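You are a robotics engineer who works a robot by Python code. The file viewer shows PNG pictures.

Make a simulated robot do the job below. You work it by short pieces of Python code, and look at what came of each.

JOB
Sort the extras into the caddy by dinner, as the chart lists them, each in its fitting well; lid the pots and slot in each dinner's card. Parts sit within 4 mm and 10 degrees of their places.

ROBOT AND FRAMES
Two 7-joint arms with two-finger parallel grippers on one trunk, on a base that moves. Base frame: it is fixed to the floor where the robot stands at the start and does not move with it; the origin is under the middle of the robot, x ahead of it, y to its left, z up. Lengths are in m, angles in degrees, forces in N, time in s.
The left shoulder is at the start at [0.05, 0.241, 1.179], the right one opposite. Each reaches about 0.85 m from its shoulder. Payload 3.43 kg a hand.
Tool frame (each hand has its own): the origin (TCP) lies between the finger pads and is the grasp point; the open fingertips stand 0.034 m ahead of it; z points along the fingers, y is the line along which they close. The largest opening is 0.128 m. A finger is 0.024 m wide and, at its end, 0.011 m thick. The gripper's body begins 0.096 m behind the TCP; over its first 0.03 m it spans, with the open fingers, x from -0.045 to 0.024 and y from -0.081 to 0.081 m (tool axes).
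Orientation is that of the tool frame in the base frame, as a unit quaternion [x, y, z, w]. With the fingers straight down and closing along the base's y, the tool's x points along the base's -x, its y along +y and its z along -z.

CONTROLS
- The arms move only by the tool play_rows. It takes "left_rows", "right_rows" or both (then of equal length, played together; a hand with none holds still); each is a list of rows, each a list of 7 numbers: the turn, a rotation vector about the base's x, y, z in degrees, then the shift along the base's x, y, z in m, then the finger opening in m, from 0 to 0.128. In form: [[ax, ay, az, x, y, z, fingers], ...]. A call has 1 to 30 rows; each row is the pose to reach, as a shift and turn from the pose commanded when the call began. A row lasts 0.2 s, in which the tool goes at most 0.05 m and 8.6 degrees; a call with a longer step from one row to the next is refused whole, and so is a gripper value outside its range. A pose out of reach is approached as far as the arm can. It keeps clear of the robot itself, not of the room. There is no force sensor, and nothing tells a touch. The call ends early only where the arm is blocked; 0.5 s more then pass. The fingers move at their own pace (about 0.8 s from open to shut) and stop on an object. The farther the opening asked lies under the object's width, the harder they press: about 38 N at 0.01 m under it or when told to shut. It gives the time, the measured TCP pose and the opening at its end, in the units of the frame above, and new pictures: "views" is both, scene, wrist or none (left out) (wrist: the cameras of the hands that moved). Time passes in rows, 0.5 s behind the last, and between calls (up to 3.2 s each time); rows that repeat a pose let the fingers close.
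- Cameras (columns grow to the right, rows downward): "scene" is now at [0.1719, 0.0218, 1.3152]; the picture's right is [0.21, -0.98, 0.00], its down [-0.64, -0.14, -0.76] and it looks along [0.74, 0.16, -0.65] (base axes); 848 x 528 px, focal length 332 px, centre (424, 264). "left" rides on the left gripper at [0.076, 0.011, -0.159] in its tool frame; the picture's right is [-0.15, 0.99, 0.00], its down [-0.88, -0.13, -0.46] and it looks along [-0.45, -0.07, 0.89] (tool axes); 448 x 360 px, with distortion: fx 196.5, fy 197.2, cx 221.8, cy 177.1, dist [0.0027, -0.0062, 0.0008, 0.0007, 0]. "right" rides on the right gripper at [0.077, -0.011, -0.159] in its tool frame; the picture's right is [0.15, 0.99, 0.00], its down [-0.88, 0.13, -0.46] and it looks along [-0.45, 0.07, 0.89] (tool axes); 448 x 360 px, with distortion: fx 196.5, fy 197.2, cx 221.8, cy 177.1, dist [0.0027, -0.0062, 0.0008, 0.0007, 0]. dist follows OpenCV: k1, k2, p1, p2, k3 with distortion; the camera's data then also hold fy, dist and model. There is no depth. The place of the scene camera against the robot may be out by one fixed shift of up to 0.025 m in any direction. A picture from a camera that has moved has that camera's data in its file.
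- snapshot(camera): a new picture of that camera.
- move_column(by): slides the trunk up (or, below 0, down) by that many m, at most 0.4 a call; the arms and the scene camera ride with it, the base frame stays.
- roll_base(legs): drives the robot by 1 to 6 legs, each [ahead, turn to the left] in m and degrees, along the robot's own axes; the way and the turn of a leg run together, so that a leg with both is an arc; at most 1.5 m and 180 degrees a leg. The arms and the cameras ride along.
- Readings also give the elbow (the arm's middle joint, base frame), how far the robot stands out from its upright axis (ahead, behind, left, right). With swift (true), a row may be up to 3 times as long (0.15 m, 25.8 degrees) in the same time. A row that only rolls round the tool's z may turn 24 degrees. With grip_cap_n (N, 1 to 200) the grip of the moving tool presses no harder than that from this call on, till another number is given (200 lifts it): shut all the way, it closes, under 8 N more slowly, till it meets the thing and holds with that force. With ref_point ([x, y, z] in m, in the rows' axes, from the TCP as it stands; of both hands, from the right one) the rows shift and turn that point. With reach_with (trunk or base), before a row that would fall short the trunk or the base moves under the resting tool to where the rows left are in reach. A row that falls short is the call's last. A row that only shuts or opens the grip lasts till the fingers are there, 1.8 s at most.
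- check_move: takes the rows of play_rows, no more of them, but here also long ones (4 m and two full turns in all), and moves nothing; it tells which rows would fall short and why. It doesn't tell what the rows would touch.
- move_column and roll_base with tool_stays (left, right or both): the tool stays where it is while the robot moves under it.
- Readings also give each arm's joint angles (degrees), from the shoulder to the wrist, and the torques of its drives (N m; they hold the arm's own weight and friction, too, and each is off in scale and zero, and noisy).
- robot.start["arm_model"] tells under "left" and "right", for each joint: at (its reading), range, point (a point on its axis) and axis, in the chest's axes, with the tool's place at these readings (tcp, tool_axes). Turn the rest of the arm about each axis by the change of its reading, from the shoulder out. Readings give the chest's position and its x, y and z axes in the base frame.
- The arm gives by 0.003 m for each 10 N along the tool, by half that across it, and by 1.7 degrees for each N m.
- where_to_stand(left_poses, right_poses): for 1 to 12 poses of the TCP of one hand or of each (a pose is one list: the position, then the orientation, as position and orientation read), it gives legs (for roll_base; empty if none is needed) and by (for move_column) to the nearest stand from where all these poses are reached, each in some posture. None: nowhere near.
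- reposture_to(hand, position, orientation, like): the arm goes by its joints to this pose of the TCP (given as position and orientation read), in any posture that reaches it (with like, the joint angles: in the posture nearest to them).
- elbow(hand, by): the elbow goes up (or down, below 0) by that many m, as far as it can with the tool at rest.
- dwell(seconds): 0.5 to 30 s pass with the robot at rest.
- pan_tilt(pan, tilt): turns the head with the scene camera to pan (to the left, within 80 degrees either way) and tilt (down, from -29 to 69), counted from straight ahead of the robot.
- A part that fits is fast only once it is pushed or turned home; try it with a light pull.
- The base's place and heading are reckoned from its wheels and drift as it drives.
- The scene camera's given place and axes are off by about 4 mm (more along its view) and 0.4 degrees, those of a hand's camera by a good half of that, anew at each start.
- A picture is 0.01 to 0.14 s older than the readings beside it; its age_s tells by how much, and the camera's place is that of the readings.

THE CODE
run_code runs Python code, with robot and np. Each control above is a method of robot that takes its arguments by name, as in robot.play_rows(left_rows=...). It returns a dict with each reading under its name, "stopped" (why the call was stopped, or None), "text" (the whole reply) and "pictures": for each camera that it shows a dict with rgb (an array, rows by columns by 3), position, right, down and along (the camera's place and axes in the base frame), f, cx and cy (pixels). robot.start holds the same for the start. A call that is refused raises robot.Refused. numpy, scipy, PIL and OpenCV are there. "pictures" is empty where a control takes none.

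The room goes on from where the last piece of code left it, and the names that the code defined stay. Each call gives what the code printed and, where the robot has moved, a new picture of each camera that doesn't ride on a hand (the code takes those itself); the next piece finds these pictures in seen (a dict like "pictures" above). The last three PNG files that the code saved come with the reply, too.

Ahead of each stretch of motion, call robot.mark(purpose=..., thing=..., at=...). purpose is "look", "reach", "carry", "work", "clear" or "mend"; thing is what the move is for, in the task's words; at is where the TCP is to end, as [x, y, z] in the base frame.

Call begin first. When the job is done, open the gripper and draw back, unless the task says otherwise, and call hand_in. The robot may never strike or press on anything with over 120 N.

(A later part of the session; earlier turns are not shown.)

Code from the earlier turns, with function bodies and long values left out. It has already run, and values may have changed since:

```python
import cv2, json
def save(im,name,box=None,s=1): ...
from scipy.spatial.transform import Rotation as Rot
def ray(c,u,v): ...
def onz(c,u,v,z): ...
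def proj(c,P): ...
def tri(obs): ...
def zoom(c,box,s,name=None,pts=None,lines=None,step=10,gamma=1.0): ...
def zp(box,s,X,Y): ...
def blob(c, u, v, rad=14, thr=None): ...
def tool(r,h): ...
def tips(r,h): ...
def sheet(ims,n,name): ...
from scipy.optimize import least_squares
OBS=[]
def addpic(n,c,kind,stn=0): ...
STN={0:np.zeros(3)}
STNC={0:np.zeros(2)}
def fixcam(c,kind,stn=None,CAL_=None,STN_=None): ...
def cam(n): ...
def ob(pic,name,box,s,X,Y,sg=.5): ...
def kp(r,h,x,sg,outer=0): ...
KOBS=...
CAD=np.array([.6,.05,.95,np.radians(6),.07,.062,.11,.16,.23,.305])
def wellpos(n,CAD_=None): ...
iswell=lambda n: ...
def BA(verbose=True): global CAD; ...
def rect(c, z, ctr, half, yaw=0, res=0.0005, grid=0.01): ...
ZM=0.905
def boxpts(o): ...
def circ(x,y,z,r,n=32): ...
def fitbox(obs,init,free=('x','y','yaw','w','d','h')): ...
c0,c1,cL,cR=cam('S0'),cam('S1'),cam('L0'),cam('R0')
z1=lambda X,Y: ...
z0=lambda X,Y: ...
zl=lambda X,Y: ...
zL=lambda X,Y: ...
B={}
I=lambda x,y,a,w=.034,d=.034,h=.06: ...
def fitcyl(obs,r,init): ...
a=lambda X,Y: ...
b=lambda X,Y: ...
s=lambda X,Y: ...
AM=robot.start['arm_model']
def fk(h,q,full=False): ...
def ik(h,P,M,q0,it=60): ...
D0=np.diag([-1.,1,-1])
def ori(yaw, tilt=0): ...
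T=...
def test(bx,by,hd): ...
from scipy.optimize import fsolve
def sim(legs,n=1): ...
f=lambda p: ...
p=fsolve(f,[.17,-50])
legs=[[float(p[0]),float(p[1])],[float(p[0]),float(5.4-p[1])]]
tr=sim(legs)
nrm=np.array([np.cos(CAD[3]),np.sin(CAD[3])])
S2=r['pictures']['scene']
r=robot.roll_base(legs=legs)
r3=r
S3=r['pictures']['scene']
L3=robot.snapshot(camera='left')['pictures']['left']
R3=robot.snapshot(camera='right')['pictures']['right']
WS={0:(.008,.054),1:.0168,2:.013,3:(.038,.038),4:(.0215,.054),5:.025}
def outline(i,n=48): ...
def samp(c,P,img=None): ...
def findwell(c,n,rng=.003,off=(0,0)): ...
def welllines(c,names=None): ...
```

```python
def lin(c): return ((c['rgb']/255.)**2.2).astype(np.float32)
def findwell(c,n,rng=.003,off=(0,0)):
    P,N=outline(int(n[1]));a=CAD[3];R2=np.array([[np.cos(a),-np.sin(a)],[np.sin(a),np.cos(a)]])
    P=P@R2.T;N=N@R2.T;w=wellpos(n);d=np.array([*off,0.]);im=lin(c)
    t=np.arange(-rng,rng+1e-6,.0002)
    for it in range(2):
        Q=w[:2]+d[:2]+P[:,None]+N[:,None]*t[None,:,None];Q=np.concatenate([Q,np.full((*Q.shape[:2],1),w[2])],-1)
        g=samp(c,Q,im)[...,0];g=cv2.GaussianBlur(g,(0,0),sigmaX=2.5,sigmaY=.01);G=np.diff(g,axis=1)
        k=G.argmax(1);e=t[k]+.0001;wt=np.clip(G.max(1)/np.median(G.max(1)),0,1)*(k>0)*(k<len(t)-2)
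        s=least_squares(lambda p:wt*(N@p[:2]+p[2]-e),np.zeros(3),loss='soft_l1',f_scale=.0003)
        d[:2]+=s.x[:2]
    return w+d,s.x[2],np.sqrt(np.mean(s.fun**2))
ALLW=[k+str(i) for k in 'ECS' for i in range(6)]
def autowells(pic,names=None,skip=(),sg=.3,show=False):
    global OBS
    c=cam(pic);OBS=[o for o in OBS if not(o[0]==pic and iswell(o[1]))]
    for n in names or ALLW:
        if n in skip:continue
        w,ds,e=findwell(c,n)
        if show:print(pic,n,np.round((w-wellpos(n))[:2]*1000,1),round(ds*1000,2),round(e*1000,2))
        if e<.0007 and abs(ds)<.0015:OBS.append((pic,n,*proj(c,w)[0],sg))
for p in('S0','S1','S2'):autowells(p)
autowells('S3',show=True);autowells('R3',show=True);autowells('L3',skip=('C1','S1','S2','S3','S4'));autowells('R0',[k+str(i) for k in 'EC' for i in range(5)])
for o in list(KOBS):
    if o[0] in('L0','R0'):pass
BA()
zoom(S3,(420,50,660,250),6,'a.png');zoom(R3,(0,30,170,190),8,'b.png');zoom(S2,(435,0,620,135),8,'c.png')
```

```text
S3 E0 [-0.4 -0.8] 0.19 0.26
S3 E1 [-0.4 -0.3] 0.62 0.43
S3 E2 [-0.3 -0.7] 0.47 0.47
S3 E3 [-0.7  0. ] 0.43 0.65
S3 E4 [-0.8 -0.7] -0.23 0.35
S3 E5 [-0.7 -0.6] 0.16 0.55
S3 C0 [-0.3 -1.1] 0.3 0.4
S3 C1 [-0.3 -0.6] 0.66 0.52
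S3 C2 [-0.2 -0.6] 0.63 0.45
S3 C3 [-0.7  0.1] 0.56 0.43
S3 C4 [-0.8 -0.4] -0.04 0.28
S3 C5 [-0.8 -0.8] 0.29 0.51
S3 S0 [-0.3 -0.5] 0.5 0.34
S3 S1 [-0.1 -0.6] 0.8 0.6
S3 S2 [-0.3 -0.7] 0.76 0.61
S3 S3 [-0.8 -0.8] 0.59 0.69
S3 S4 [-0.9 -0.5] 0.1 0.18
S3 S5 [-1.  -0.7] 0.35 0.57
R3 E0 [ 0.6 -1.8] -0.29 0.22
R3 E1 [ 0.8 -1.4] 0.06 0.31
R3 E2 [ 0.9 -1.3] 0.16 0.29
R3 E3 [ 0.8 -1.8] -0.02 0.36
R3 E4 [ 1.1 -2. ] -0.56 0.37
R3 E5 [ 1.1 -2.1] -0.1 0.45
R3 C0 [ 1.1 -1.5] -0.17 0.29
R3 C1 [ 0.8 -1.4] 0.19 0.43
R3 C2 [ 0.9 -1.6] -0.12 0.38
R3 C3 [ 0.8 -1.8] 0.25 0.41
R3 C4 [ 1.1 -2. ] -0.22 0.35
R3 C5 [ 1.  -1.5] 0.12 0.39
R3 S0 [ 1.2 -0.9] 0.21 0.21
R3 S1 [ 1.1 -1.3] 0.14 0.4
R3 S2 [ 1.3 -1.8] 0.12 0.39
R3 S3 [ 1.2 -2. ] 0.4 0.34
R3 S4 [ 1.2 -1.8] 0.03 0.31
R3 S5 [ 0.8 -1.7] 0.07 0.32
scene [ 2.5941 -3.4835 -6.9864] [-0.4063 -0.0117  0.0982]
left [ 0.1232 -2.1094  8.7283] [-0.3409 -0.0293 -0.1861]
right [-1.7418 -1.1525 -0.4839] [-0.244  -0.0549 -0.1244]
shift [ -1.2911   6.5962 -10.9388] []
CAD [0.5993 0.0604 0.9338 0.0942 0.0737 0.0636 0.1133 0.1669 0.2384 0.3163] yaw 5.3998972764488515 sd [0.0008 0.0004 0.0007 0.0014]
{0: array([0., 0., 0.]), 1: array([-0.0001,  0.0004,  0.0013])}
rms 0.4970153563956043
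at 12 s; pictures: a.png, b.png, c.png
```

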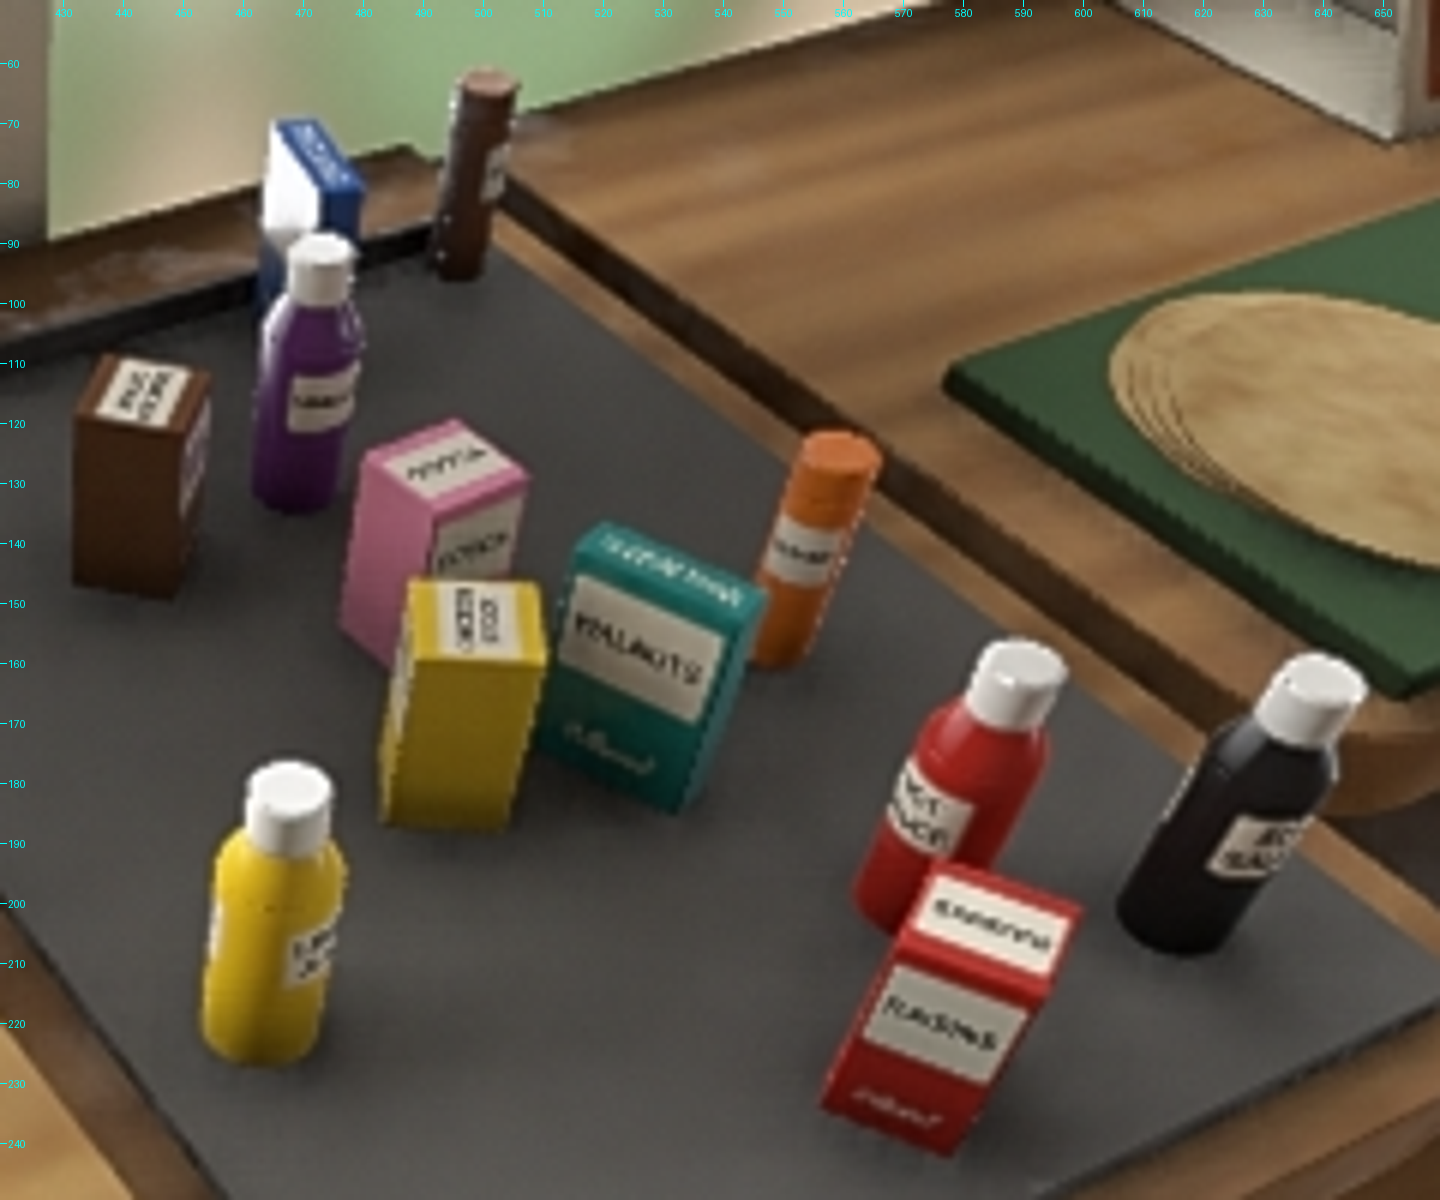

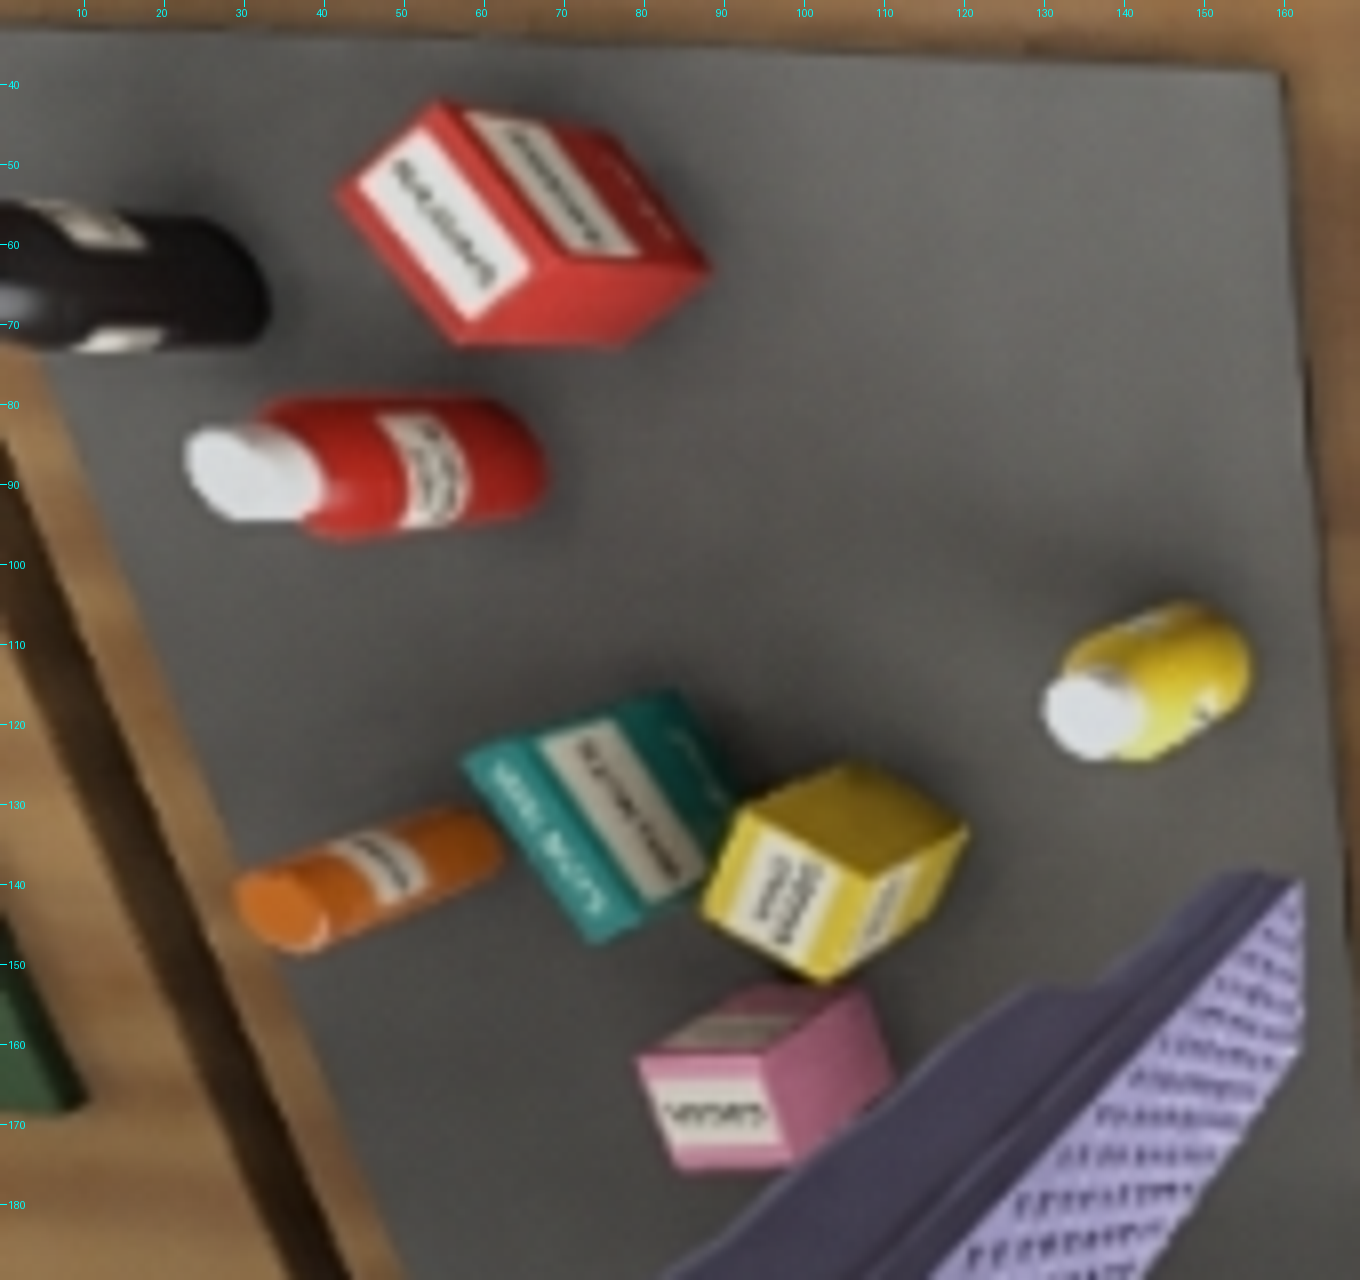

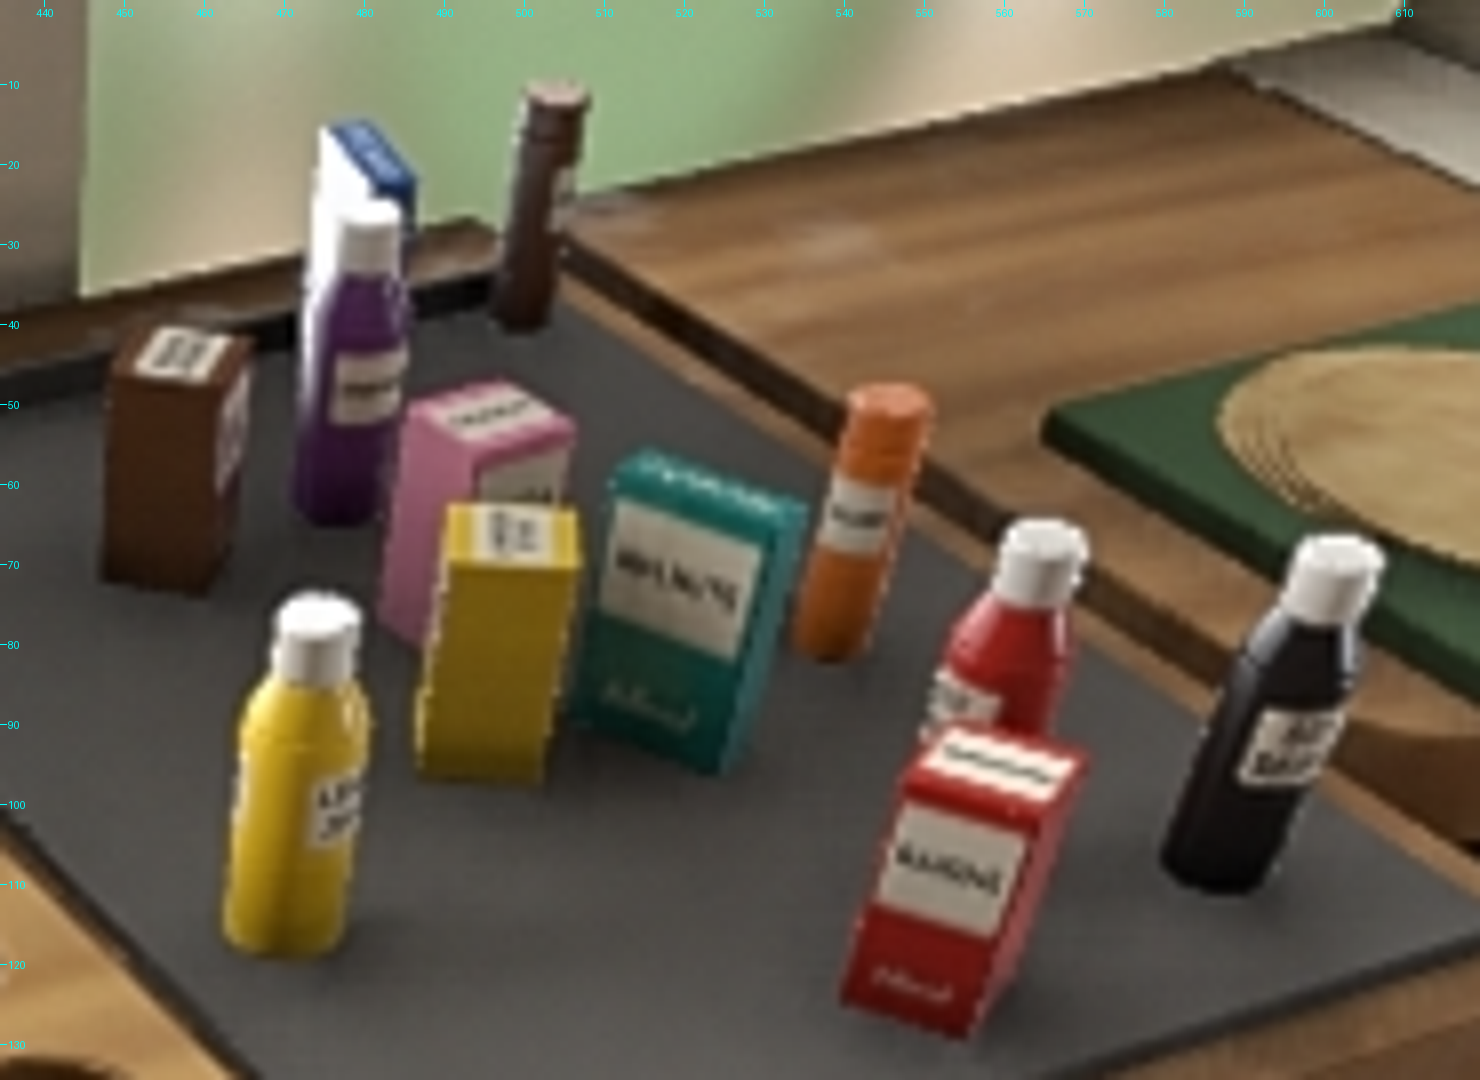

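```python
s3=lambda X,Y:zp((420,50),6,X,Y);r3p=lambda X,Y:zp((0,30),8,X,Y);s2=lambda X,Y:zp((435,0),8,X,Y)
BO={}
BO['raisins']=[('S3',0,s3(820,1105)),('S3',1,s3(950,1158)),('S3',4,s3(896,948)),('S3',5,s3(1043,1001)),('S3',6,s3(1084,908)),('S3',7,s3(940,858)),
 ('R3',5,r3p(440,97)),('R3',6,r3p(332,192)),('R3',7,r3p(458,346)),('R3',4,r3p(562,262)),('R3',0,r3p(714,268)),('R3',1,r3p(607,130)),('R3',3,r3p(622,345)),
 ('S2',0,s2(840,1000)),('S2',1,s2(968,1040)),('S2',4,s2(902,778)),('S2',5,s2(1045,812)),('S2',6,s2(1090,750)),('S2',7,s2(948,720))]
BO['stock']=[('S3',0,s3(386,826)),('S3',1,s3(508,829)),('S3',4,s3(412,658)),('S3',5,s3(548,662)),('S3',6,s3(541,581)),('S3',7,s3(409,577)),
 ('R3',5,r3p(742,808)),('R3',4,r3p(868,878)),('R3',7,r3p(822,984)),('R3',6,r3p(699,913)),('R3',0,r3p(970,830)),('R3',1,r3p(858,760)),
 ('S2',0,s2(422,778)),('S2',1,s2(543,783)),('S2',4,s2(448,564)),('S2',5,s2(581,570)),('S2',6,s2(578,508)),('S2',7,s2(447,502))]
BO['pink']=[('S3',4,s3(435,518)),('S3',5,s3(532,478)),('S3',6,s3(455,418)),('S3',7,s3(360,455)),('S3',3,s3(339,625)),
 ('R3',5,r3p(635,1055)),('R3',4,r3p(760,1053)),('R3',6,r3p(678,1170)),('R3',0,r3p(862,984)),('S2',4,s2(474,460)),('S2',5,s2(578,428)),('S2',6,s2(505,378)),('S2',7,s2(407,404))]
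BO['crumbs']=[('S3',0,s3(72,584)),('S3',1,s3(173,599)),('S3',4,s3(73,425)),('S3',5,s3(186,438)),('S3',6,s3(212,368)),('S3',7,s3(104,354)),
 ('S2',0,s2(100,580)),('S2',1,s2(207,597)),('S2',4,s2(107,374)),('S2',5,s2(226,388)),('S2',6,s2(254,337)),('S2',7,s2(140,324)),
 ('S1',0,z1(144,600)),('S1',1,z1(260,604)),('S1',4,z1(125,420)),('S1',5,z1(243,424)),('S1',6,z1(264,370)),('S1',7,z1(146,366))]
BO['walnuts']=[('S3',0,s3(538,744)),('S3',1,s3(676,815)),('S3',4,s3(573,552)),('S3',5,s3(740,630)),('S3',6,s3(770,594)),('S3',7,s3(604,519)),
 ('R3',6,r3p(459,762)),('R3',7,r3p(596,946)),('R3',4,r3p(646,922)),('R3',5,r3p(510,735)),('R3',1,r3p(675,688)),('S2',1,s2(720,777)),('S2',4,s2(612,474)),('S2',6,s2(808,503)),('S2',7,s2(642,448))]
BO['pecans']=[('S3',4,s3(270,122)),('S3',7,s3(315,118)),('S3',6,s3(366,186)),('S3',5,s3(320,193)),('S3',0,s3(253,300)),('S2',4,s2(321,126)),('S2',7,s2(366,119)),('S2',6,s2(418,178)),
 ('S0',4,z0(448,82)),('S0',7,z0(497,84)),('S0',6,z0(544,153)),('S0',5,z0(492,152)),('S0',0,z0(330,262))]
OB={}
for k,v in BO.items():
    o=dict(B[k][0]);o['z']=ZM
    o,e=fitbox([(cam(p),i,uv) for p,i,uv in v],o,('x','y','yaw','w','d','h','z'));OB[k]=o;print(k,o,round(np.degrees(o['yaw']),1),round(e,2))
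TO={'lemon':[('S3',s3(290,789)),('S2',s2(319,615)),('R3',r3p(1084,718)),('S1',z1(356,633)),('S0',z0(331,524))],
'hot':[('S3',s3(1023,665)),('S2',s2(1046,538)),('R3',r3p(228,474)),('S1',z1(1042,490))],
'soy':[('S3',s3(1322,680)),('S2',s2(1340,554)),('S1',z1(1310,476))],
'sesame':[('S3',s3(840,455)),('S2',s2(891,401)),('R3',r3p(281,912)),('S1',z1(881,373)),('S0',z0(1130,501))],
'vinegar':[('S3',s3(324,251)),('S2',s2(373,213)),('S1',z1(358,256)),('S0',z0(490,177))],
'cumin':[('S3',s3(488,82)),('S2',s2(557,96)),('S1',z1(527,129)),('S0',z0(736,107))]}
for k,v in TO.items():print(k,tri([(cam(p),*uv) for p,uv in v]))
zoom(L3,(190,0,420,240),5,'a.png');zoom(R3,(340,40,448,250),6,'b.png');zoom(S2,(0,65,230,275),6,'c.png')
```

```text
raisins {'x': 0.6312, 'y': -0.4989, 'yaw': -0.9472, 'w': 0.0337, 'd': 0.034, 'h': 0.0557, 'z': 0.9097} -54.3 0.39
stock {'x': 0.7784, 'y': -0.4525, 'yaw': -0.4945, 'w': 0.0342, 'd': 0.0345, 'h': 0.056, 'z': 0.9084} -28.3 0.33
pink {'x': 0.8439, 'y': -0.4822, 'yaw': 0.1317, 'w': 0.0347, 'd': 0.0347, 'h': 0.0564, 'z': 0.9072} 7.5 0.36
crumbs {'x': 0.9108, 'y': -0.4183, 'yaw': -0.6684, 'w': 0.0335, 'd': 0.0379, 'h': 0.0547, 'z': 0.9099} -38.3 0.24
walnuts {'x': 0.7669, 'y': -0.5033, 'yaw': -1.101, 'w': 0.0496, 'd': 0.0164, 'h': 0.0637, 'z': 0.9081} -63.1 0.58
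pecans {'x': 1.0078, 'y': -0.5294, 'yaw': -1.7328, 'w': 0.0509, 'd': 0.0146, 'h': 0.0641, 'z': 0.907} -99.3 0.49
lemon (array([ 0.7176, -0.3606,  0.9868]), [0.4, 0.4, 1.0, 0.7, 0.6])
hot (array([ 0.6847, -0.5426,  0.9874]), [0.5, 1.0, 1.5, 0.3])
soy (array([ 0.6497, -0.6013,  0.9884]), [0.3, 0.7, 0.5])
sesame (array([ 0.7924, -0.5763,  0.9733]), [1.0, 1.5, 1.1, 0.7, 0.7])
vinegar (array([ 0.9223, -0.482 ,  0.9879]), [0.5, 0.2, 0.6, 0.5])
cumin (array([ 1.0274, -0.6073,  0.972 ]), [0.3, 1.1, 0.7, 0.7])
at 12 s; pictures: a.png, b.png, c.png
```

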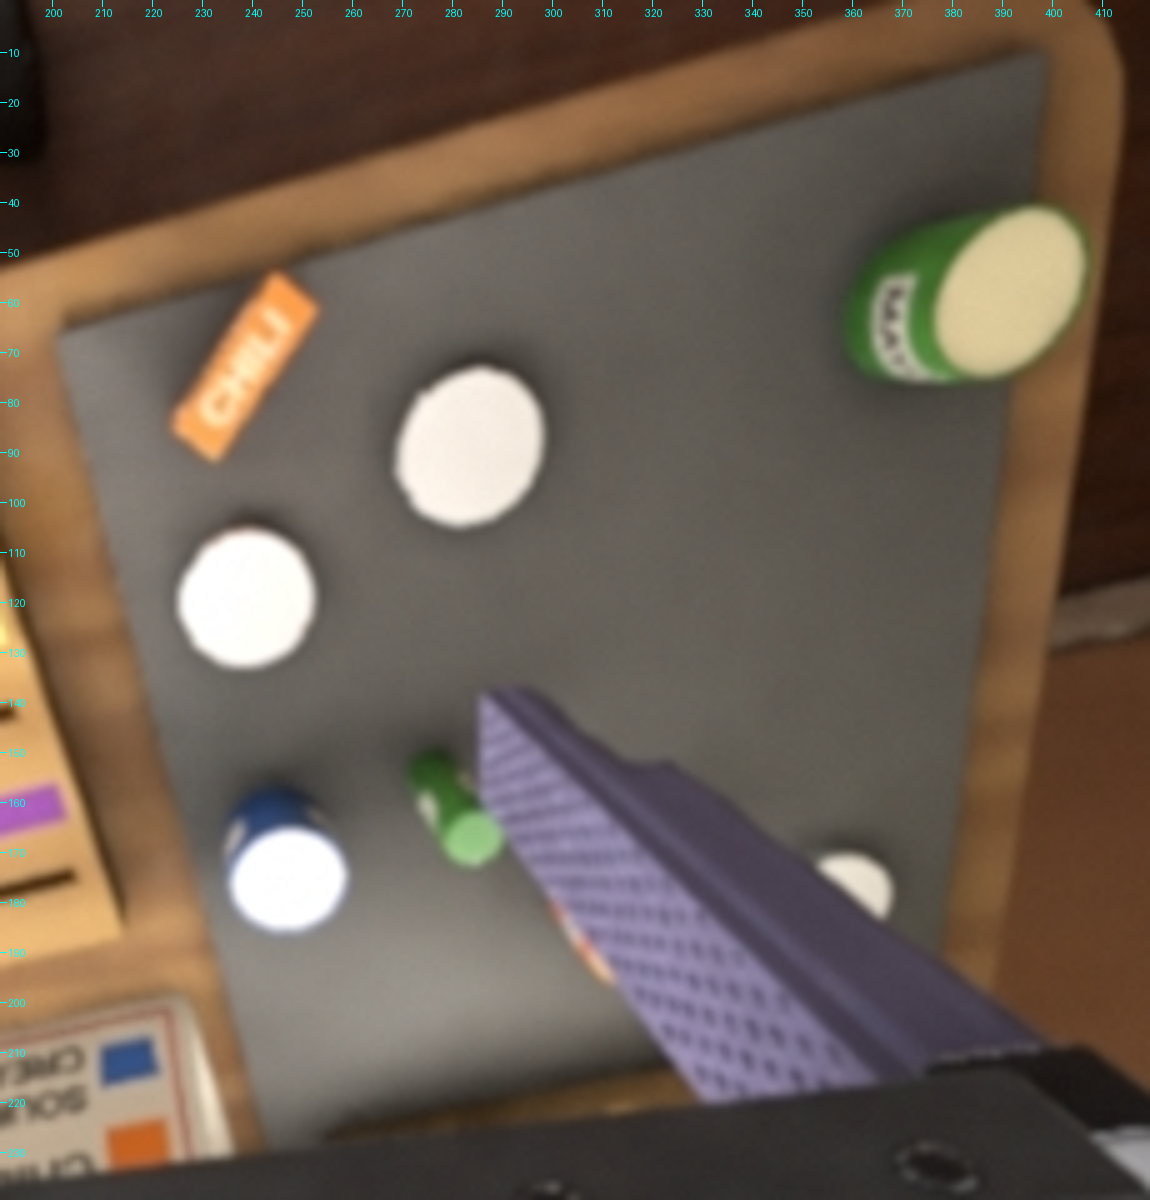

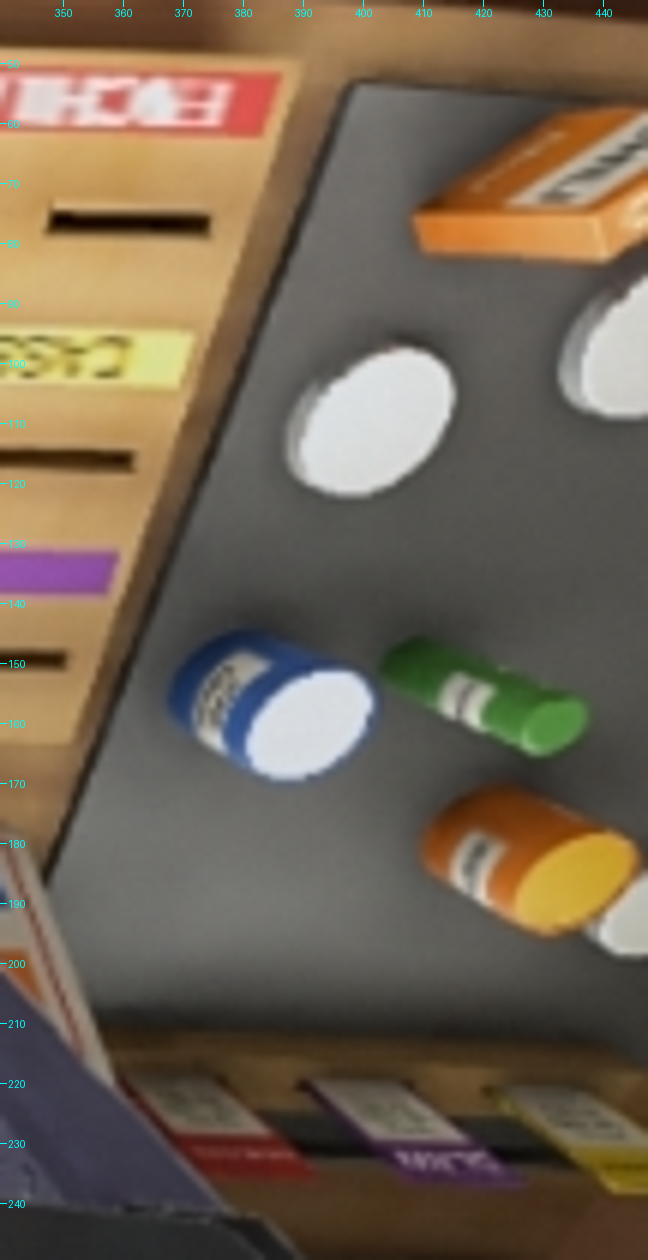

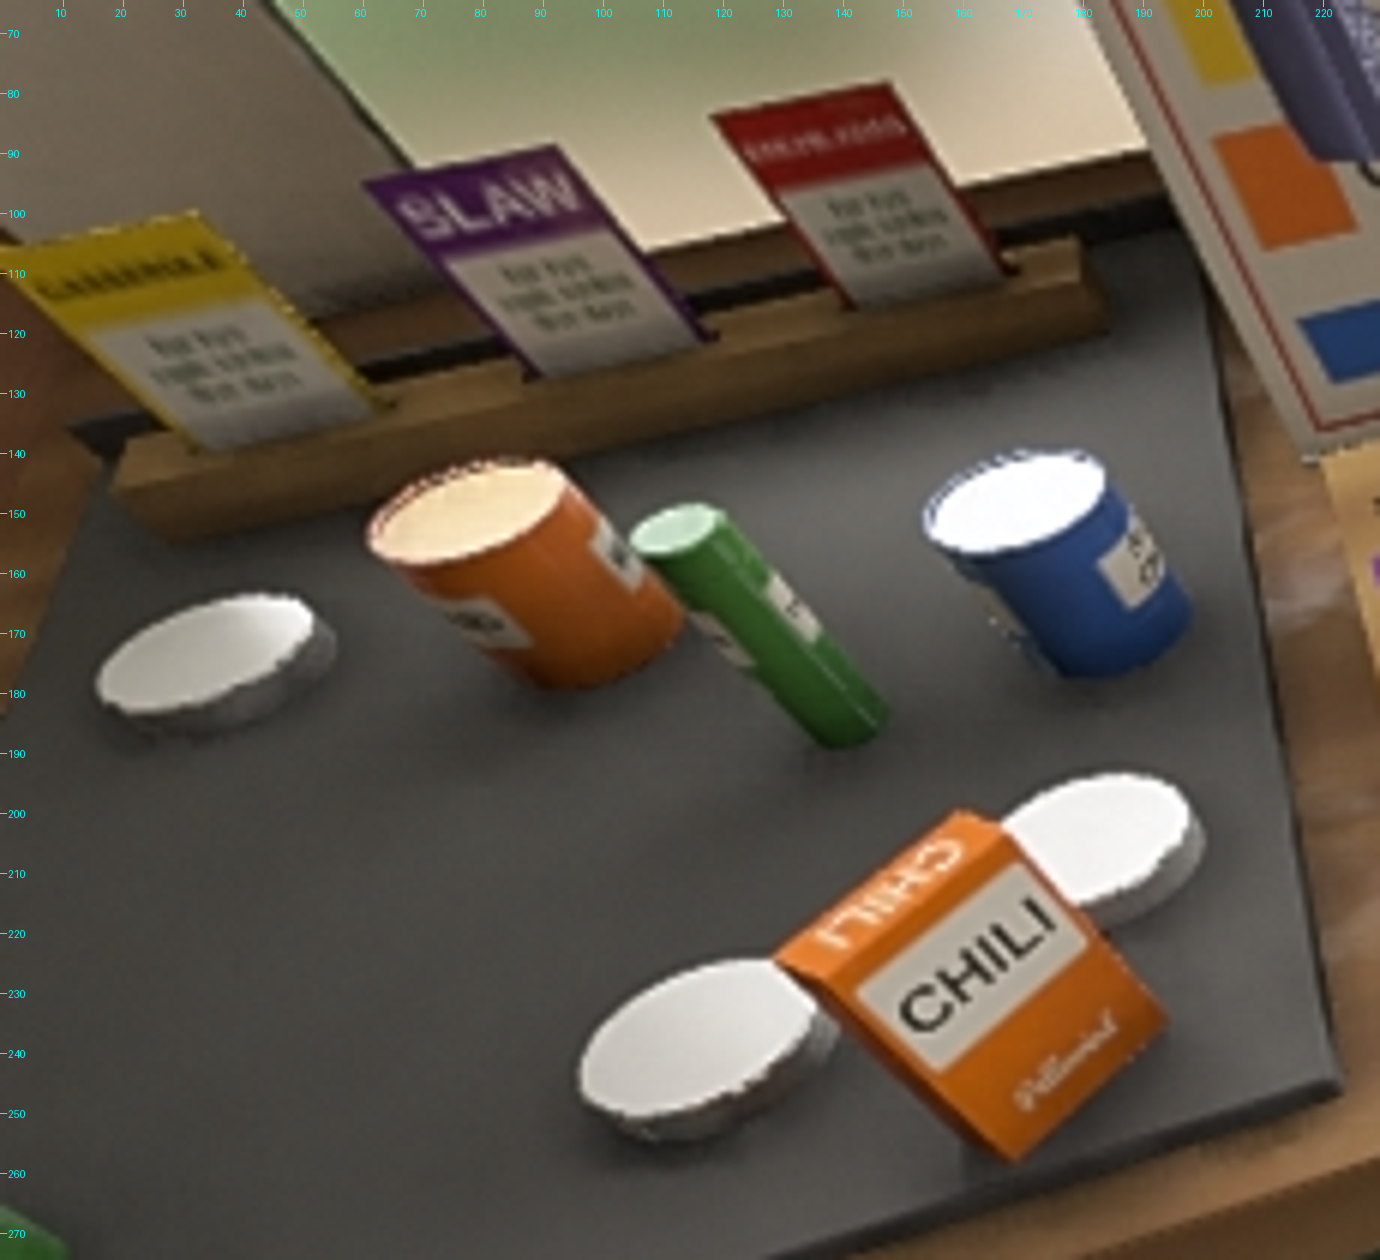

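```python
ZM=.908
l3=lambda X,Y:zp((190,0),5,X,Y);r3q=lambda X,Y:zp((340,40),6,X,Y);s2l=lambda X,Y:zp((0,65),6,X,Y)
BO['chili']=[('S0',0,zl(893,921)),('S0',1,zl(1040,862)),('S0',4,zl(862,745)),('S0',5,zl(1024,686)),('S0',6,zl(998,657)),('S0',7,zl(838,712)),
 ('L3',4,l3(276,268)),('L3',7,l3(321,308)),('L3',6,l3(215,464)),('L3',5,l3(168,427)),('S2',0,s2l(1016,1165)),('S2',1,s2l(1172,1018)),('S2',4,s2l(824,980)),('S2',7,s2l(770,958)),('S2',6,s2l(961,808)),('S2',5,s2l(1008,828)),('R3',1,r3q(412,215)),('R3',2,r3q(420,253))]
o=dict(B['chili'][0]);o['z']=ZM
OB['chili'],e=fitbox([(cam(p),i,uv) for p,i,uv in BO['chili']],o,('x','y','yaw','w','d','h','z'));print(OB['chili'],e)
TO.update({'thyme':[('S0',zl(915,382)),('L3',l3(471,838)),('R3',r3q(554,727)),('S2',s2l(677,528))],
'cream':[('S0',zl(1122,433)),('L3',l3(288,879)),('R3',r3q(310,724)),('S2',s2l(1015,501))],
'mustard':[('S0',zl(796,322)),('R3',r3q(576,883)),('S2',s2l(466,511))],
'mayo':[('L3',l3(1011,292)),('L0',zL(1243,385)),('R0',zp((280,150),8,975,474))],
'lidA':[('S0',zl(748,736)),('L3',l3(472,446)),('S2',s2l(700,1038)),('L0',zL(701,412))],
'lidB':[('L3',l3(247,598)),('R3',r3q(378,420))],
'lidC':[('S0',zl(605,354)),('S2',s2l(206,653))],
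'cEl':[('S0',zl(1057,108)),('S2',s2l(708,116))],'cEr':[('S0',zl(1176,114)),('S2',s2l(891,82)),('R3',r3q(318,1178))],
'cSl':[('S0',zl(845,97)),('S2',s2l(361,183)),('R3',r3q(524,1187))],'cSr':[('S0',zl(961,102)),('S2',s2l(556,144))],'cCl':[('S0',zl(636,85))],'cCr':[('S0',zl(753,90)),('S2',s2l(199,210))]})
TO['cEl'].append(('R3',r3q(318,1178)));TO['cEr'].pop()
for k,v in TO.items():
    if len(v)>1:print(k,tri([(cam(p),*uv) for p,uv in v]))
OBS=[o for o in OBS if o[1] not in('lidA','mayo')]
for k,v in TO.items():
    if len(v)>2:
        for p,uv in v:OBS.append((p,k,*uv,.5))
for k,v in BO.items():
    for i in range(8):
        w=[(p,uv) for p,j,uv in v if j==i]
        if len(w)>1 and any(p[0] in'LR' for p,uv in w):
            for p,uv in w:OBS.append((p,k+'_%d'%i,*uv,.7))
BA()
c=cam('S3');ln=[]
for dz in(.02,.025,.03):
    for n in('E5','C5'):
        w=wellpos(n);ln.append(proj(c,circ(w[0],w[1],w[2]-dz,.025)))
    for n in('E3','C3'):
        w=wellpos(n);ln.append(proj(c,boxpts(dict(x=w[0],y=w[1],z=w[2]-dz,yaw=CAD[3],w=.038,d=.038,h=0))[[0,3,2]]))
sheet([zoom(S3,(270,220,450,360),5,gamma=.6),zoom(S3,(270,220,450,360),5,gamma=.6,lines=ln)],2,'a.png')
```

```text
{'x': 0.5706, 'y': 0.1931, 'yaw': 0.7771, 'w': 0.0494, 'd': 0.0162, 'h': 0.0653, 'z': 0.9088} 0.422229773711119
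lemon (array([ 0.7176, -0.3606,  0.9868]), [0.4, 0.4, 1.0, 0.7, 0.6])
hot (array([ 0.6847, -0.5426,  0.9874]), [0.5, 1.0, 1.5, 0.3])
soy (array([ 0.6497, -0.6013,  0.9884]), [0.3, 0.7, 0.5])
sesame (array([ 0.7924, -0.5763,  0.9733]), [1.0, 1.5, 1.1, 0.7, 0.7])
vinegar (array([ 0.9223, -0.482 ,  0.9879]), [0.5, 0.2, 0.6, 0.5])
cumin (array([ 1.0274, -0.6073,  0.972 ]), [0.3, 1.1, 0.7, 0.7])
thyme (array([0.7354, 0.2543, 0.9741]), [0.4, 1.0, 1.1, 0.3])
cream (array([0.7511, 0.187 , 0.9536]), [0.2, 0.6, 0.7, 0.2])
mustard (array([0.8039, 0.3277, 0.9538]), [0.6, 1.0, 0.5])
mayo (array([0.5909, 0.4278, 0.9534]), [0.9, 0.5, 0.4])
lidA (array([0.61  , 0.2738, 0.9163]), [0.4, 0.6, 0.7, 0.6])
lidB (array([0.6477, 0.1876, 0.9175]), [0.2, 0.2])
lidC (array([0.8362, 0.4295, 0.9114]), [0.1, 0.1])
cEl (array([0.9354, 0.2599, 0.989 ]), [0.2, 0.8, 0.6])
cEr (array([0.9667, 0.2178, 0.9775]), [0.2, 0.2])
cSl (array([0.9302, 0.3499, 0.9887]), [0.5, 0.9, 1.3])
cSr (array([0.9477, 0.3056, 0.9829]), [0.1, 0.1])
cCr (array([0.934 , 0.3919, 0.9864]), [0.0, 0.0])
scene [ 3.2371 -2.9779 -6.7375] [-0.3721 -0.0591  0.0966]
left [ 0.0945 -2.0195  8.4071] [-0.3499 -0.0079 -0.1375]
right [-1.6884 -1.3002 -0.021 ] [-0.251  -0.0422 -0.1475]
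shift [ -1.2867   6.7687 -10.5122] []
CAD [0.5995 0.0605 0.9337 0.0952 0.0738 0.0637 0.1134 0.167  0.2386 0.3165] yaw 5.455288698005006 sd [0.0008 0.0003 0.0007 0.0012]
{0: array([0., 0., 0.]), 1: array([0.0004, 0.    , 0.0024])}
rms 0.48283536769635815
  big S0 [ 0.449  -0.119   1.1676] [-1.3577 -0.973 ]
at 12 s; pictures: a.png
```

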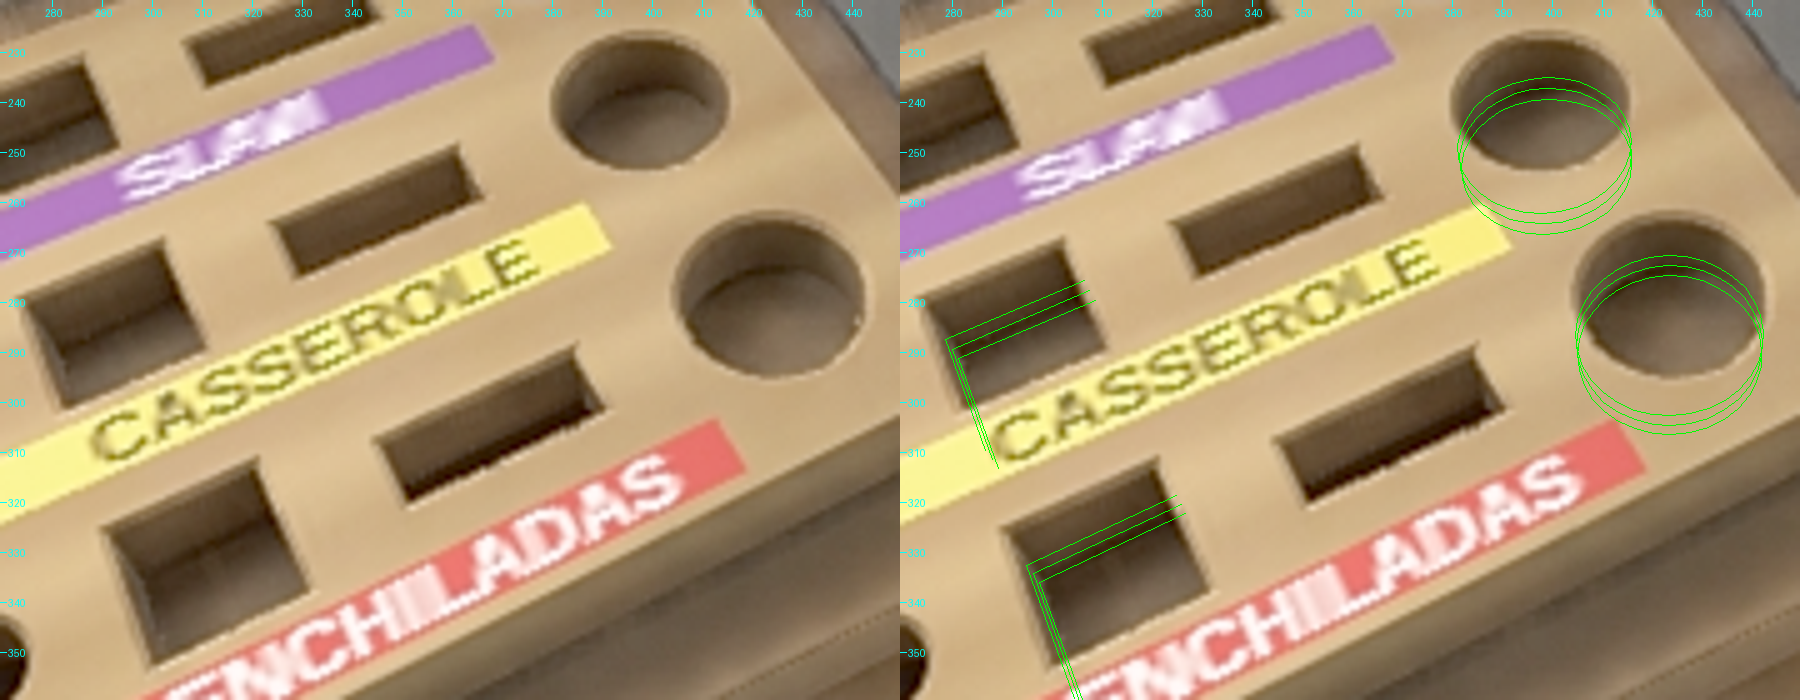

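```python
for k,v in BO.items():
    o=dict(OB[k]);o['z']=ZM
    o.update(dict(w=.034,d=.034,h=.056) if o['w']<.04 else dict(w=.05,d=.016,h=.065))
    o,e=fitbox([(cam(p),i,uv) for p,i,uv in v],o,('x','y','yaw'));o['kind']='box';OB[k]=o;print(k,o['x'],o['y'],round(np.degrees(o['yaw']),1),round(e,2))
DIM={'bottle':(.015,.080),'tube':(.011,.065),'pot':(.0225,.045),'lid':(.0245,.009)}
for k,kind in dict(lemon='bottle',hot='bottle',soy='bottle',vinegar='bottle',sesame='tube',cumin='tube',thyme='tube',cream='pot',mustard='pot',mayo='pot',lidA='lid',lidB='lid',lidC='lid').items():
    r_,h_=DIM[kind]
    s=least_squares(lambda p:np.concatenate([proj(cam(n),[p[0],p[1],ZM+h_])[0]-uv for n,uv in TO[k]]),[.7,0])
    OB[k]=dict(x=s.x[0],y=s.x[1],z=ZM,r=r_,h=h_,kind=kind,yaw=0);print(k,s.x,np.abs(s.fun).max().round(2))
# finger step
cR=fixcam(R3,'right');p,M=tool(r3,'right')
for uv in[(152,139),(138,152),(128,153),(100,176)]:
    o,d=ray(cR,*uv);o=M.T@(o-p);d=M.T@d;print('finger',o+d*(.012-o[0])/d[0])
# chart
s0c=lambda X,Y:zp((430,55),5,X,Y)
print('chart purTR',tri([(cam('S0'),*s0c(1088,172)),(cam('S3'),330.5,3.5)]))
print('chart purTL',tri([(cam('S0'),*s0c(758,163)),(cam('S3'),243,10)]),tri([(cam('S0'),*s0c(750,247)),(cam('S3'),248.5,41.5)]))
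print('chart BL',tri([(cam('S0'),*s0c(62,742)),(cam('S3'),*zp((90,170),3.5,90,347)),(cam('L3'),*l3(170,1015))]))
print('chart BR',tri([(cam('S0'),*s0c(975,803)),(cam('S3'),*zp((90,170),3.5,1013,28)),(cam('R3'),*zp((160,30),6,154,873))]))
print('raisin icon',tri([(cam('S0'),*s0c(762,526)),(cam('S3'),292,127.5),(cam('R3'),567/2.5,545/2.5)]))
print('hot icon',tri([(cam('S0'),*s0c(146,305)),(cam('S3'),31,118)]))
```

```text
raisins 0.6327 -0.5001 -54.2 0.36
stock 0.7795 -0.4526 -28.3 0.3
pink 0.8442 -0.4815 7.5 0.33
crumbs 0.9129 -0.4189 -39.2 0.36
walnuts 0.767 -0.5022 -63.2 0.61
pecans 1.0053 -0.5271 -99.4 0.6
chili 0.5712 0.1936 44.6 0.48
lemon [ 0.717  -0.3596] 0.55
hot [ 0.6849 -0.5421] 0.68
soy [ 0.6508 -0.6021] 0.36
vinegar [ 0.9232 -0.4821] 0.35
sesame [ 0.7933 -0.5767] 0.6
cumin [ 1.0262 -0.6057] 0.42
thyme [0.7363 0.2551] 0.61
cream [0.7518 0.1875] 0.33
mustard [0.8046 0.3287] 0.59
mayo [0.5911 0.428 ] 0.33
lidA [0.6098 0.2736] 0.36
lidB [0.6479 0.1878] 0.05
lidC [0.8268 0.4238] 0.17
finger [ 0.012  -0.0719  0.0288]
finger [ 0.012  -0.0717 -0.0075]
finger [ 0.012  -0.0778 -0.0122]
finger [ 0.012 -0.078 -0.052]
chart purTR (array([ 1.0071, -0.2728,  1.1239]), [5.2, 5.2])
chart purTL (array([ 1.079 , -0.1554,  1.1082]), [2.1, 2.1]) (array([ 1.0086, -0.148 ,  1.0907]), [1.6, 1.6])
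chart BL (array([0.8342, 0.1255, 0.9103]), [0.6, 1.5, 1.8])
chart BR (array([ 0.8645, -0.2755,  0.9105]), [0.3, 1.1, 0.8])
raisin icon (array([ 0.9128, -0.1647,  1.0061]), [0.5, 0.9, 0.7])
hot icon (array([0.9347, 0.1106, 1.0745]), [0.5, 0.5])
at 12 s; pictures: none, as the robot has not moved
```

```python
GO=.018
def orf(psi,tau=0): return (Rot.from_euler('z',psi,degrees=True)*Rot.from_euler('y',-tau,degrees=True)).as_matrix()@np.diag([1.,-1,-1])
CUR=1
def w2r(P,M):
    s=STN[CUR];Rz=Rot.from_euler('z',s[2]).as_matrix();cc=np.array([*STNC[CUR],0])
    return Rz.T@(P-cc-[s[0],s[1],0])+cc,Rz.T@M
def r2w(P,M):
    s=STN[CUR];Rz=Rot.from_euler('z',s[2]).as_matrix();cc=np.array([*STNC[CUR],0])
    return Rz@(P-cc)+cc+[s[0],s[1],0],Rz@M
def tcp(v):
    M=orf(v[3],v[4]);return np.array(v[:3])-GO*M[:,2],M
def gpts(w):
    P=[]
    for sg in(1,-1):
        for z in np.r_[np.arange(.034,-.012,-.004),np.arange(-.012,-.097,-.006)]:
            t=.011 if z>-.01 else .017
            for x in(-.012,-.006,0,.006,.012):
                for y in(0,t/2,t):P.append((x,sg*(w/2+y),z))
    n=len(P)
    for z in(-.096,-.11,-.126):
        for x in np.linspace(-.045,.024,6):
            for y in np.linspace(-.081,.081,12):P.append((x,y,z))
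    for z in(-.14,-.17,-.2,-.24):
        for a in np.arange(0,6.28,.4):P.append((.055*np.cos(a)-.005,.07*np.sin(a),z))
    for d in np.array([[1,0,0],[-1,0,0],[0,1,0],[0,-1,0],[0,0,1],[0,0,-1]])*.03:P.append(tuple(np.array([.076,0,-.159])+d))
    return np.array(P)
def sdf(o,P):
    d=P-[o['x'],o['y'],o['z']];dz=np.abs(d[:,2]-o['h']/2)-o['h']/2
    if o['kind'] in('box','card'):
        a=o['yaw'];q=np.stack([np.abs(d[:,0]*np.cos(a)+d[:,1]*np.sin(a))-o['d']/2,np.abs(-d[:,0]*np.sin(a)+d[:,1]*np.cos(a))-o['w']/2,dz],1)
    else:q=np.stack([np.hypot(d[:,0],d[:,1])-o['r'],dz],1)
    return np.linalg.norm(np.maximum(q,0),axis=1)+np.minimum(q.max(1),0)
def fixed(P):
    a=CAD[3];xp=P[:,0]*np.cos(a)+P[:,1]*np.sin(a);yp=-P[:,0]*np.sin(a)+P[:,1]*np.cos(a)
    q=np.stack([((.84+(P[:,2]-.91)*.56)-xp)*.87,np.abs(yp+.155)-.215,P[:,2]-1.17],1)
    w=wellpos('C3');cad=dict(kind='box',x=w[0]-.005,y=w[1]+.005,z=.9,h=CAD[2]-.9,yaw=a,d=.23,w=.40)
    return {'chart':(np.linalg.norm(np.maximum(q,0),axis=1)+np.minimum(q.max(1),0)).min(),'caddy':sdf(cad,P).min(),'mat':P[:,2].min()-ZM}
def clear(v,ob=None,skip=(),held=None):
    P,M=tcp(v);Q=gpts(v[5])@M.T+P
    if held is not None:Q=np.vstack([Q,held@M.T+P])
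    out=fixed(Q)
    for k,o in (ob or OB).items():
        if k not in skip:out[k]=sdf(o,Q).min()
    return out
def low(d,n=3):return [(k,round(v*1000,1)) for k,v in sorted(d.items(),key=lambda t:t[1])[:n]]
CH=np.array(r3['chest position']);CR=np.array(r3['chest axes']).T
def reach(h,v,q0):
    P,M=w2r(*tcp(v));P=CR.T@(P-CH);M=CR.T@M
    q,e=ik(h,P,M,q0);return q,e,np.linalg.norm(P-.236*M[:,2]-np.array(AM[h]['point'][1]))
cy=np.degrees(CAD[3])
PLAN=[('lemon','C1',.959,20,10,.05,50),('raisins','S3',.957,-54.2,0,.054,cy),('hot','E1',.959,10,10,.05,50),('stock','E3',.957,61.7,0,.050,cy),('walnuts','C4',.961,26.8,0,.036,cy+90),
('sesame','S2',.96,-20,15,.044,50),('crumbs','C3',.958,-39.2,15,.054,cy),('vinegar','S1',.96,-10,20,.05,55),('pecans','S4',.962,-9.4,33,.036,cy+90),('cumin','E2',.961,-18,45,.044,70)]
import copy
ob_=copy.deepcopy(OB);qn=[90,40,-85,90,-90,85,40]
for n,wl,gz,ps,ta,op,ps2 in PLAN:
    o=ob_[n];v=[o['x'],o['y'],gz,ps,ta,op];q,e,d=reach('right',v,qn)
    print(n,'pick',np.round(q),round(e,3),round(d,3),low(clear(v,ob_,[n])))
    w=wellpos(wl);v=[w[0],w[1],gz,ps2,ta,op-.008];q,e,d=reach('right',v,qn)
    print('    place',np.round(q),round(e,3),round(d,3),low(clear(v,ob_,[n])))
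    o.update(x=w[0],y=w[1],yaw=o['yaw']+np.radians(ps2-ps))
```

```text
lemon pick [ 91.  54. -86. 114. -93.  87.  38.] 0.0 0.365 [('caddy', np.float64(31.5)), ('mat', np.float64(33.2)), ('stock', np.float64(50.6))]
    place [ 93.  -6. -87.  83. -94.  85.  38.] 0.0 0.482 [('caddy', np.float64(7.4)), ('mat', np.float64(33.2)), ('chart', np.float64(131.0))]
raisins pick [ 92.  78. -86. 118. -87.  95.  93.] 0.0 0.347 [('mat', np.float64(33.0)), ('hot', np.float64(38.4)), ('soy', np.float64(66.3))]
    place [ 93.  -1. -88.  67. -88.  93.  60.] 0.0 0.531 [('caddy', np.float64(7.3)), ('mat', np.float64(33.0)), ('lemon', np.float64(73.5))]
hot pick [ 90.  81. -84. 112. -91.  86.  19.] 0.0 0.376 [('soy', np.float64(14.0)), ('mat', np.float64(33.2)), ('walnuts', np.float64(46.9))]
    place [ 93.  -5. -87.  99. -94.  86.  52.] 0.0 0.428 [('caddy', np.float64(7.4)), ('lemon', np.float64(27.8)), ('mat', np.float64(33.2))]
stock pick [ 92.  50. -87.  85. -89.  95. -28.] 0.0 0.475 [('pink', np.float64(11.3)), ('walnuts', np.float64(13.4)), ('mat', np.float64(33.0))]
    place [ 93.   8. -87. 105. -86.  93.  89.] 0.0 0.404 [('caddy', np.float64(7.3)), ('mat', np.float64(33.0)), ('hot', np.float64(50.4))]
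walnuts pick [ 92.  56. -87.  86. -89.  95.   1.] 0.0 0.475 [('mat', np.float64(37.0)), ('sesame', np.float64(37.1)), ('pink', np.float64(44.6))]
    place [ 93.  18. -87.  97. -87.  94. -18.] 0.0 0.435 [('caddy', np.float64(11.3)), ('mat', np.float64(37.0)), ('raisins', np.float64(53.1))]
sesame pick [  91.   66.  -87.   90. -100.   83.   43.] 0.0 0.458 [('mat', np.float64(33.4)), ('pink', np.float64(51.0)), ('soy', np.float64(79.9))]
    place [ 91.   2. -87.  80. -96.  80.  26.] 0.0 0.493 [('raisins', np.float64(6.5)), ('caddy', np.float64(7.7)), ('mat', np.float64(33.4))]
crumbs pick [  93.   28.  -90.   59. -102.   87.   69.] 0.0 0.55 [('vinegar', np.float64(17.6)), ('pink', np.float64(29.9)), ('mat', np.float64(31.4))]
    place [  94.    8.  -89.  103. -101.   90.   88.] 0.0 0.41 [('caddy', np.float64(5.7)), ('walnuts', np.float64(12.5)), ('mat', np.float64(31.4))]
vinegar pick [  90.   41.  -87.   66. -102.   77.   34.] 0.0 0.535 [('mat', np.float64(32.9)), ('pink', np.float64(39.9)), ('pecans', np.float64(46.8))]
    place [ 90.  -2. -87.  78. -98.  75.  24.] 0.0 0.5 [('caddy', np.float64(7.1)), ('sesame', np.float64(8.8)), ('lemon', np.float64(15.4))]
pecans pick [  87.   35.  -85.   49. -107.   61.   24.] 0.0 0.572 [('mat', np.float64(34.0)), ('cumin', np.float64(36.4)), ('pink', np.float64(82.6))]
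    place [ 80.  30. -76.  85. -76.  74. -46.] 0.0 0.475 [('caddy', np.float64(8.3)), ('mat', np.float64(34.0)), ('walnuts', np.float64(35.7))]
cumin pick [  84.   40.  -86.   48. -117.   48.   34.] 0.0 0.573 [('mat', np.float64(33.2)), ('pink', np.float64(83.4)), ('soy', np.float64(186.9))]
    place [  79.   30.  -88.  132. -125.   55.   37.] 0.0 0.283 [('stock', np.float64(4.6)), ('caddy', np.float64(7.5)), ('hot', np.float64(10.1))]
at 12 s; pictures: none, as the robot has not moved
```

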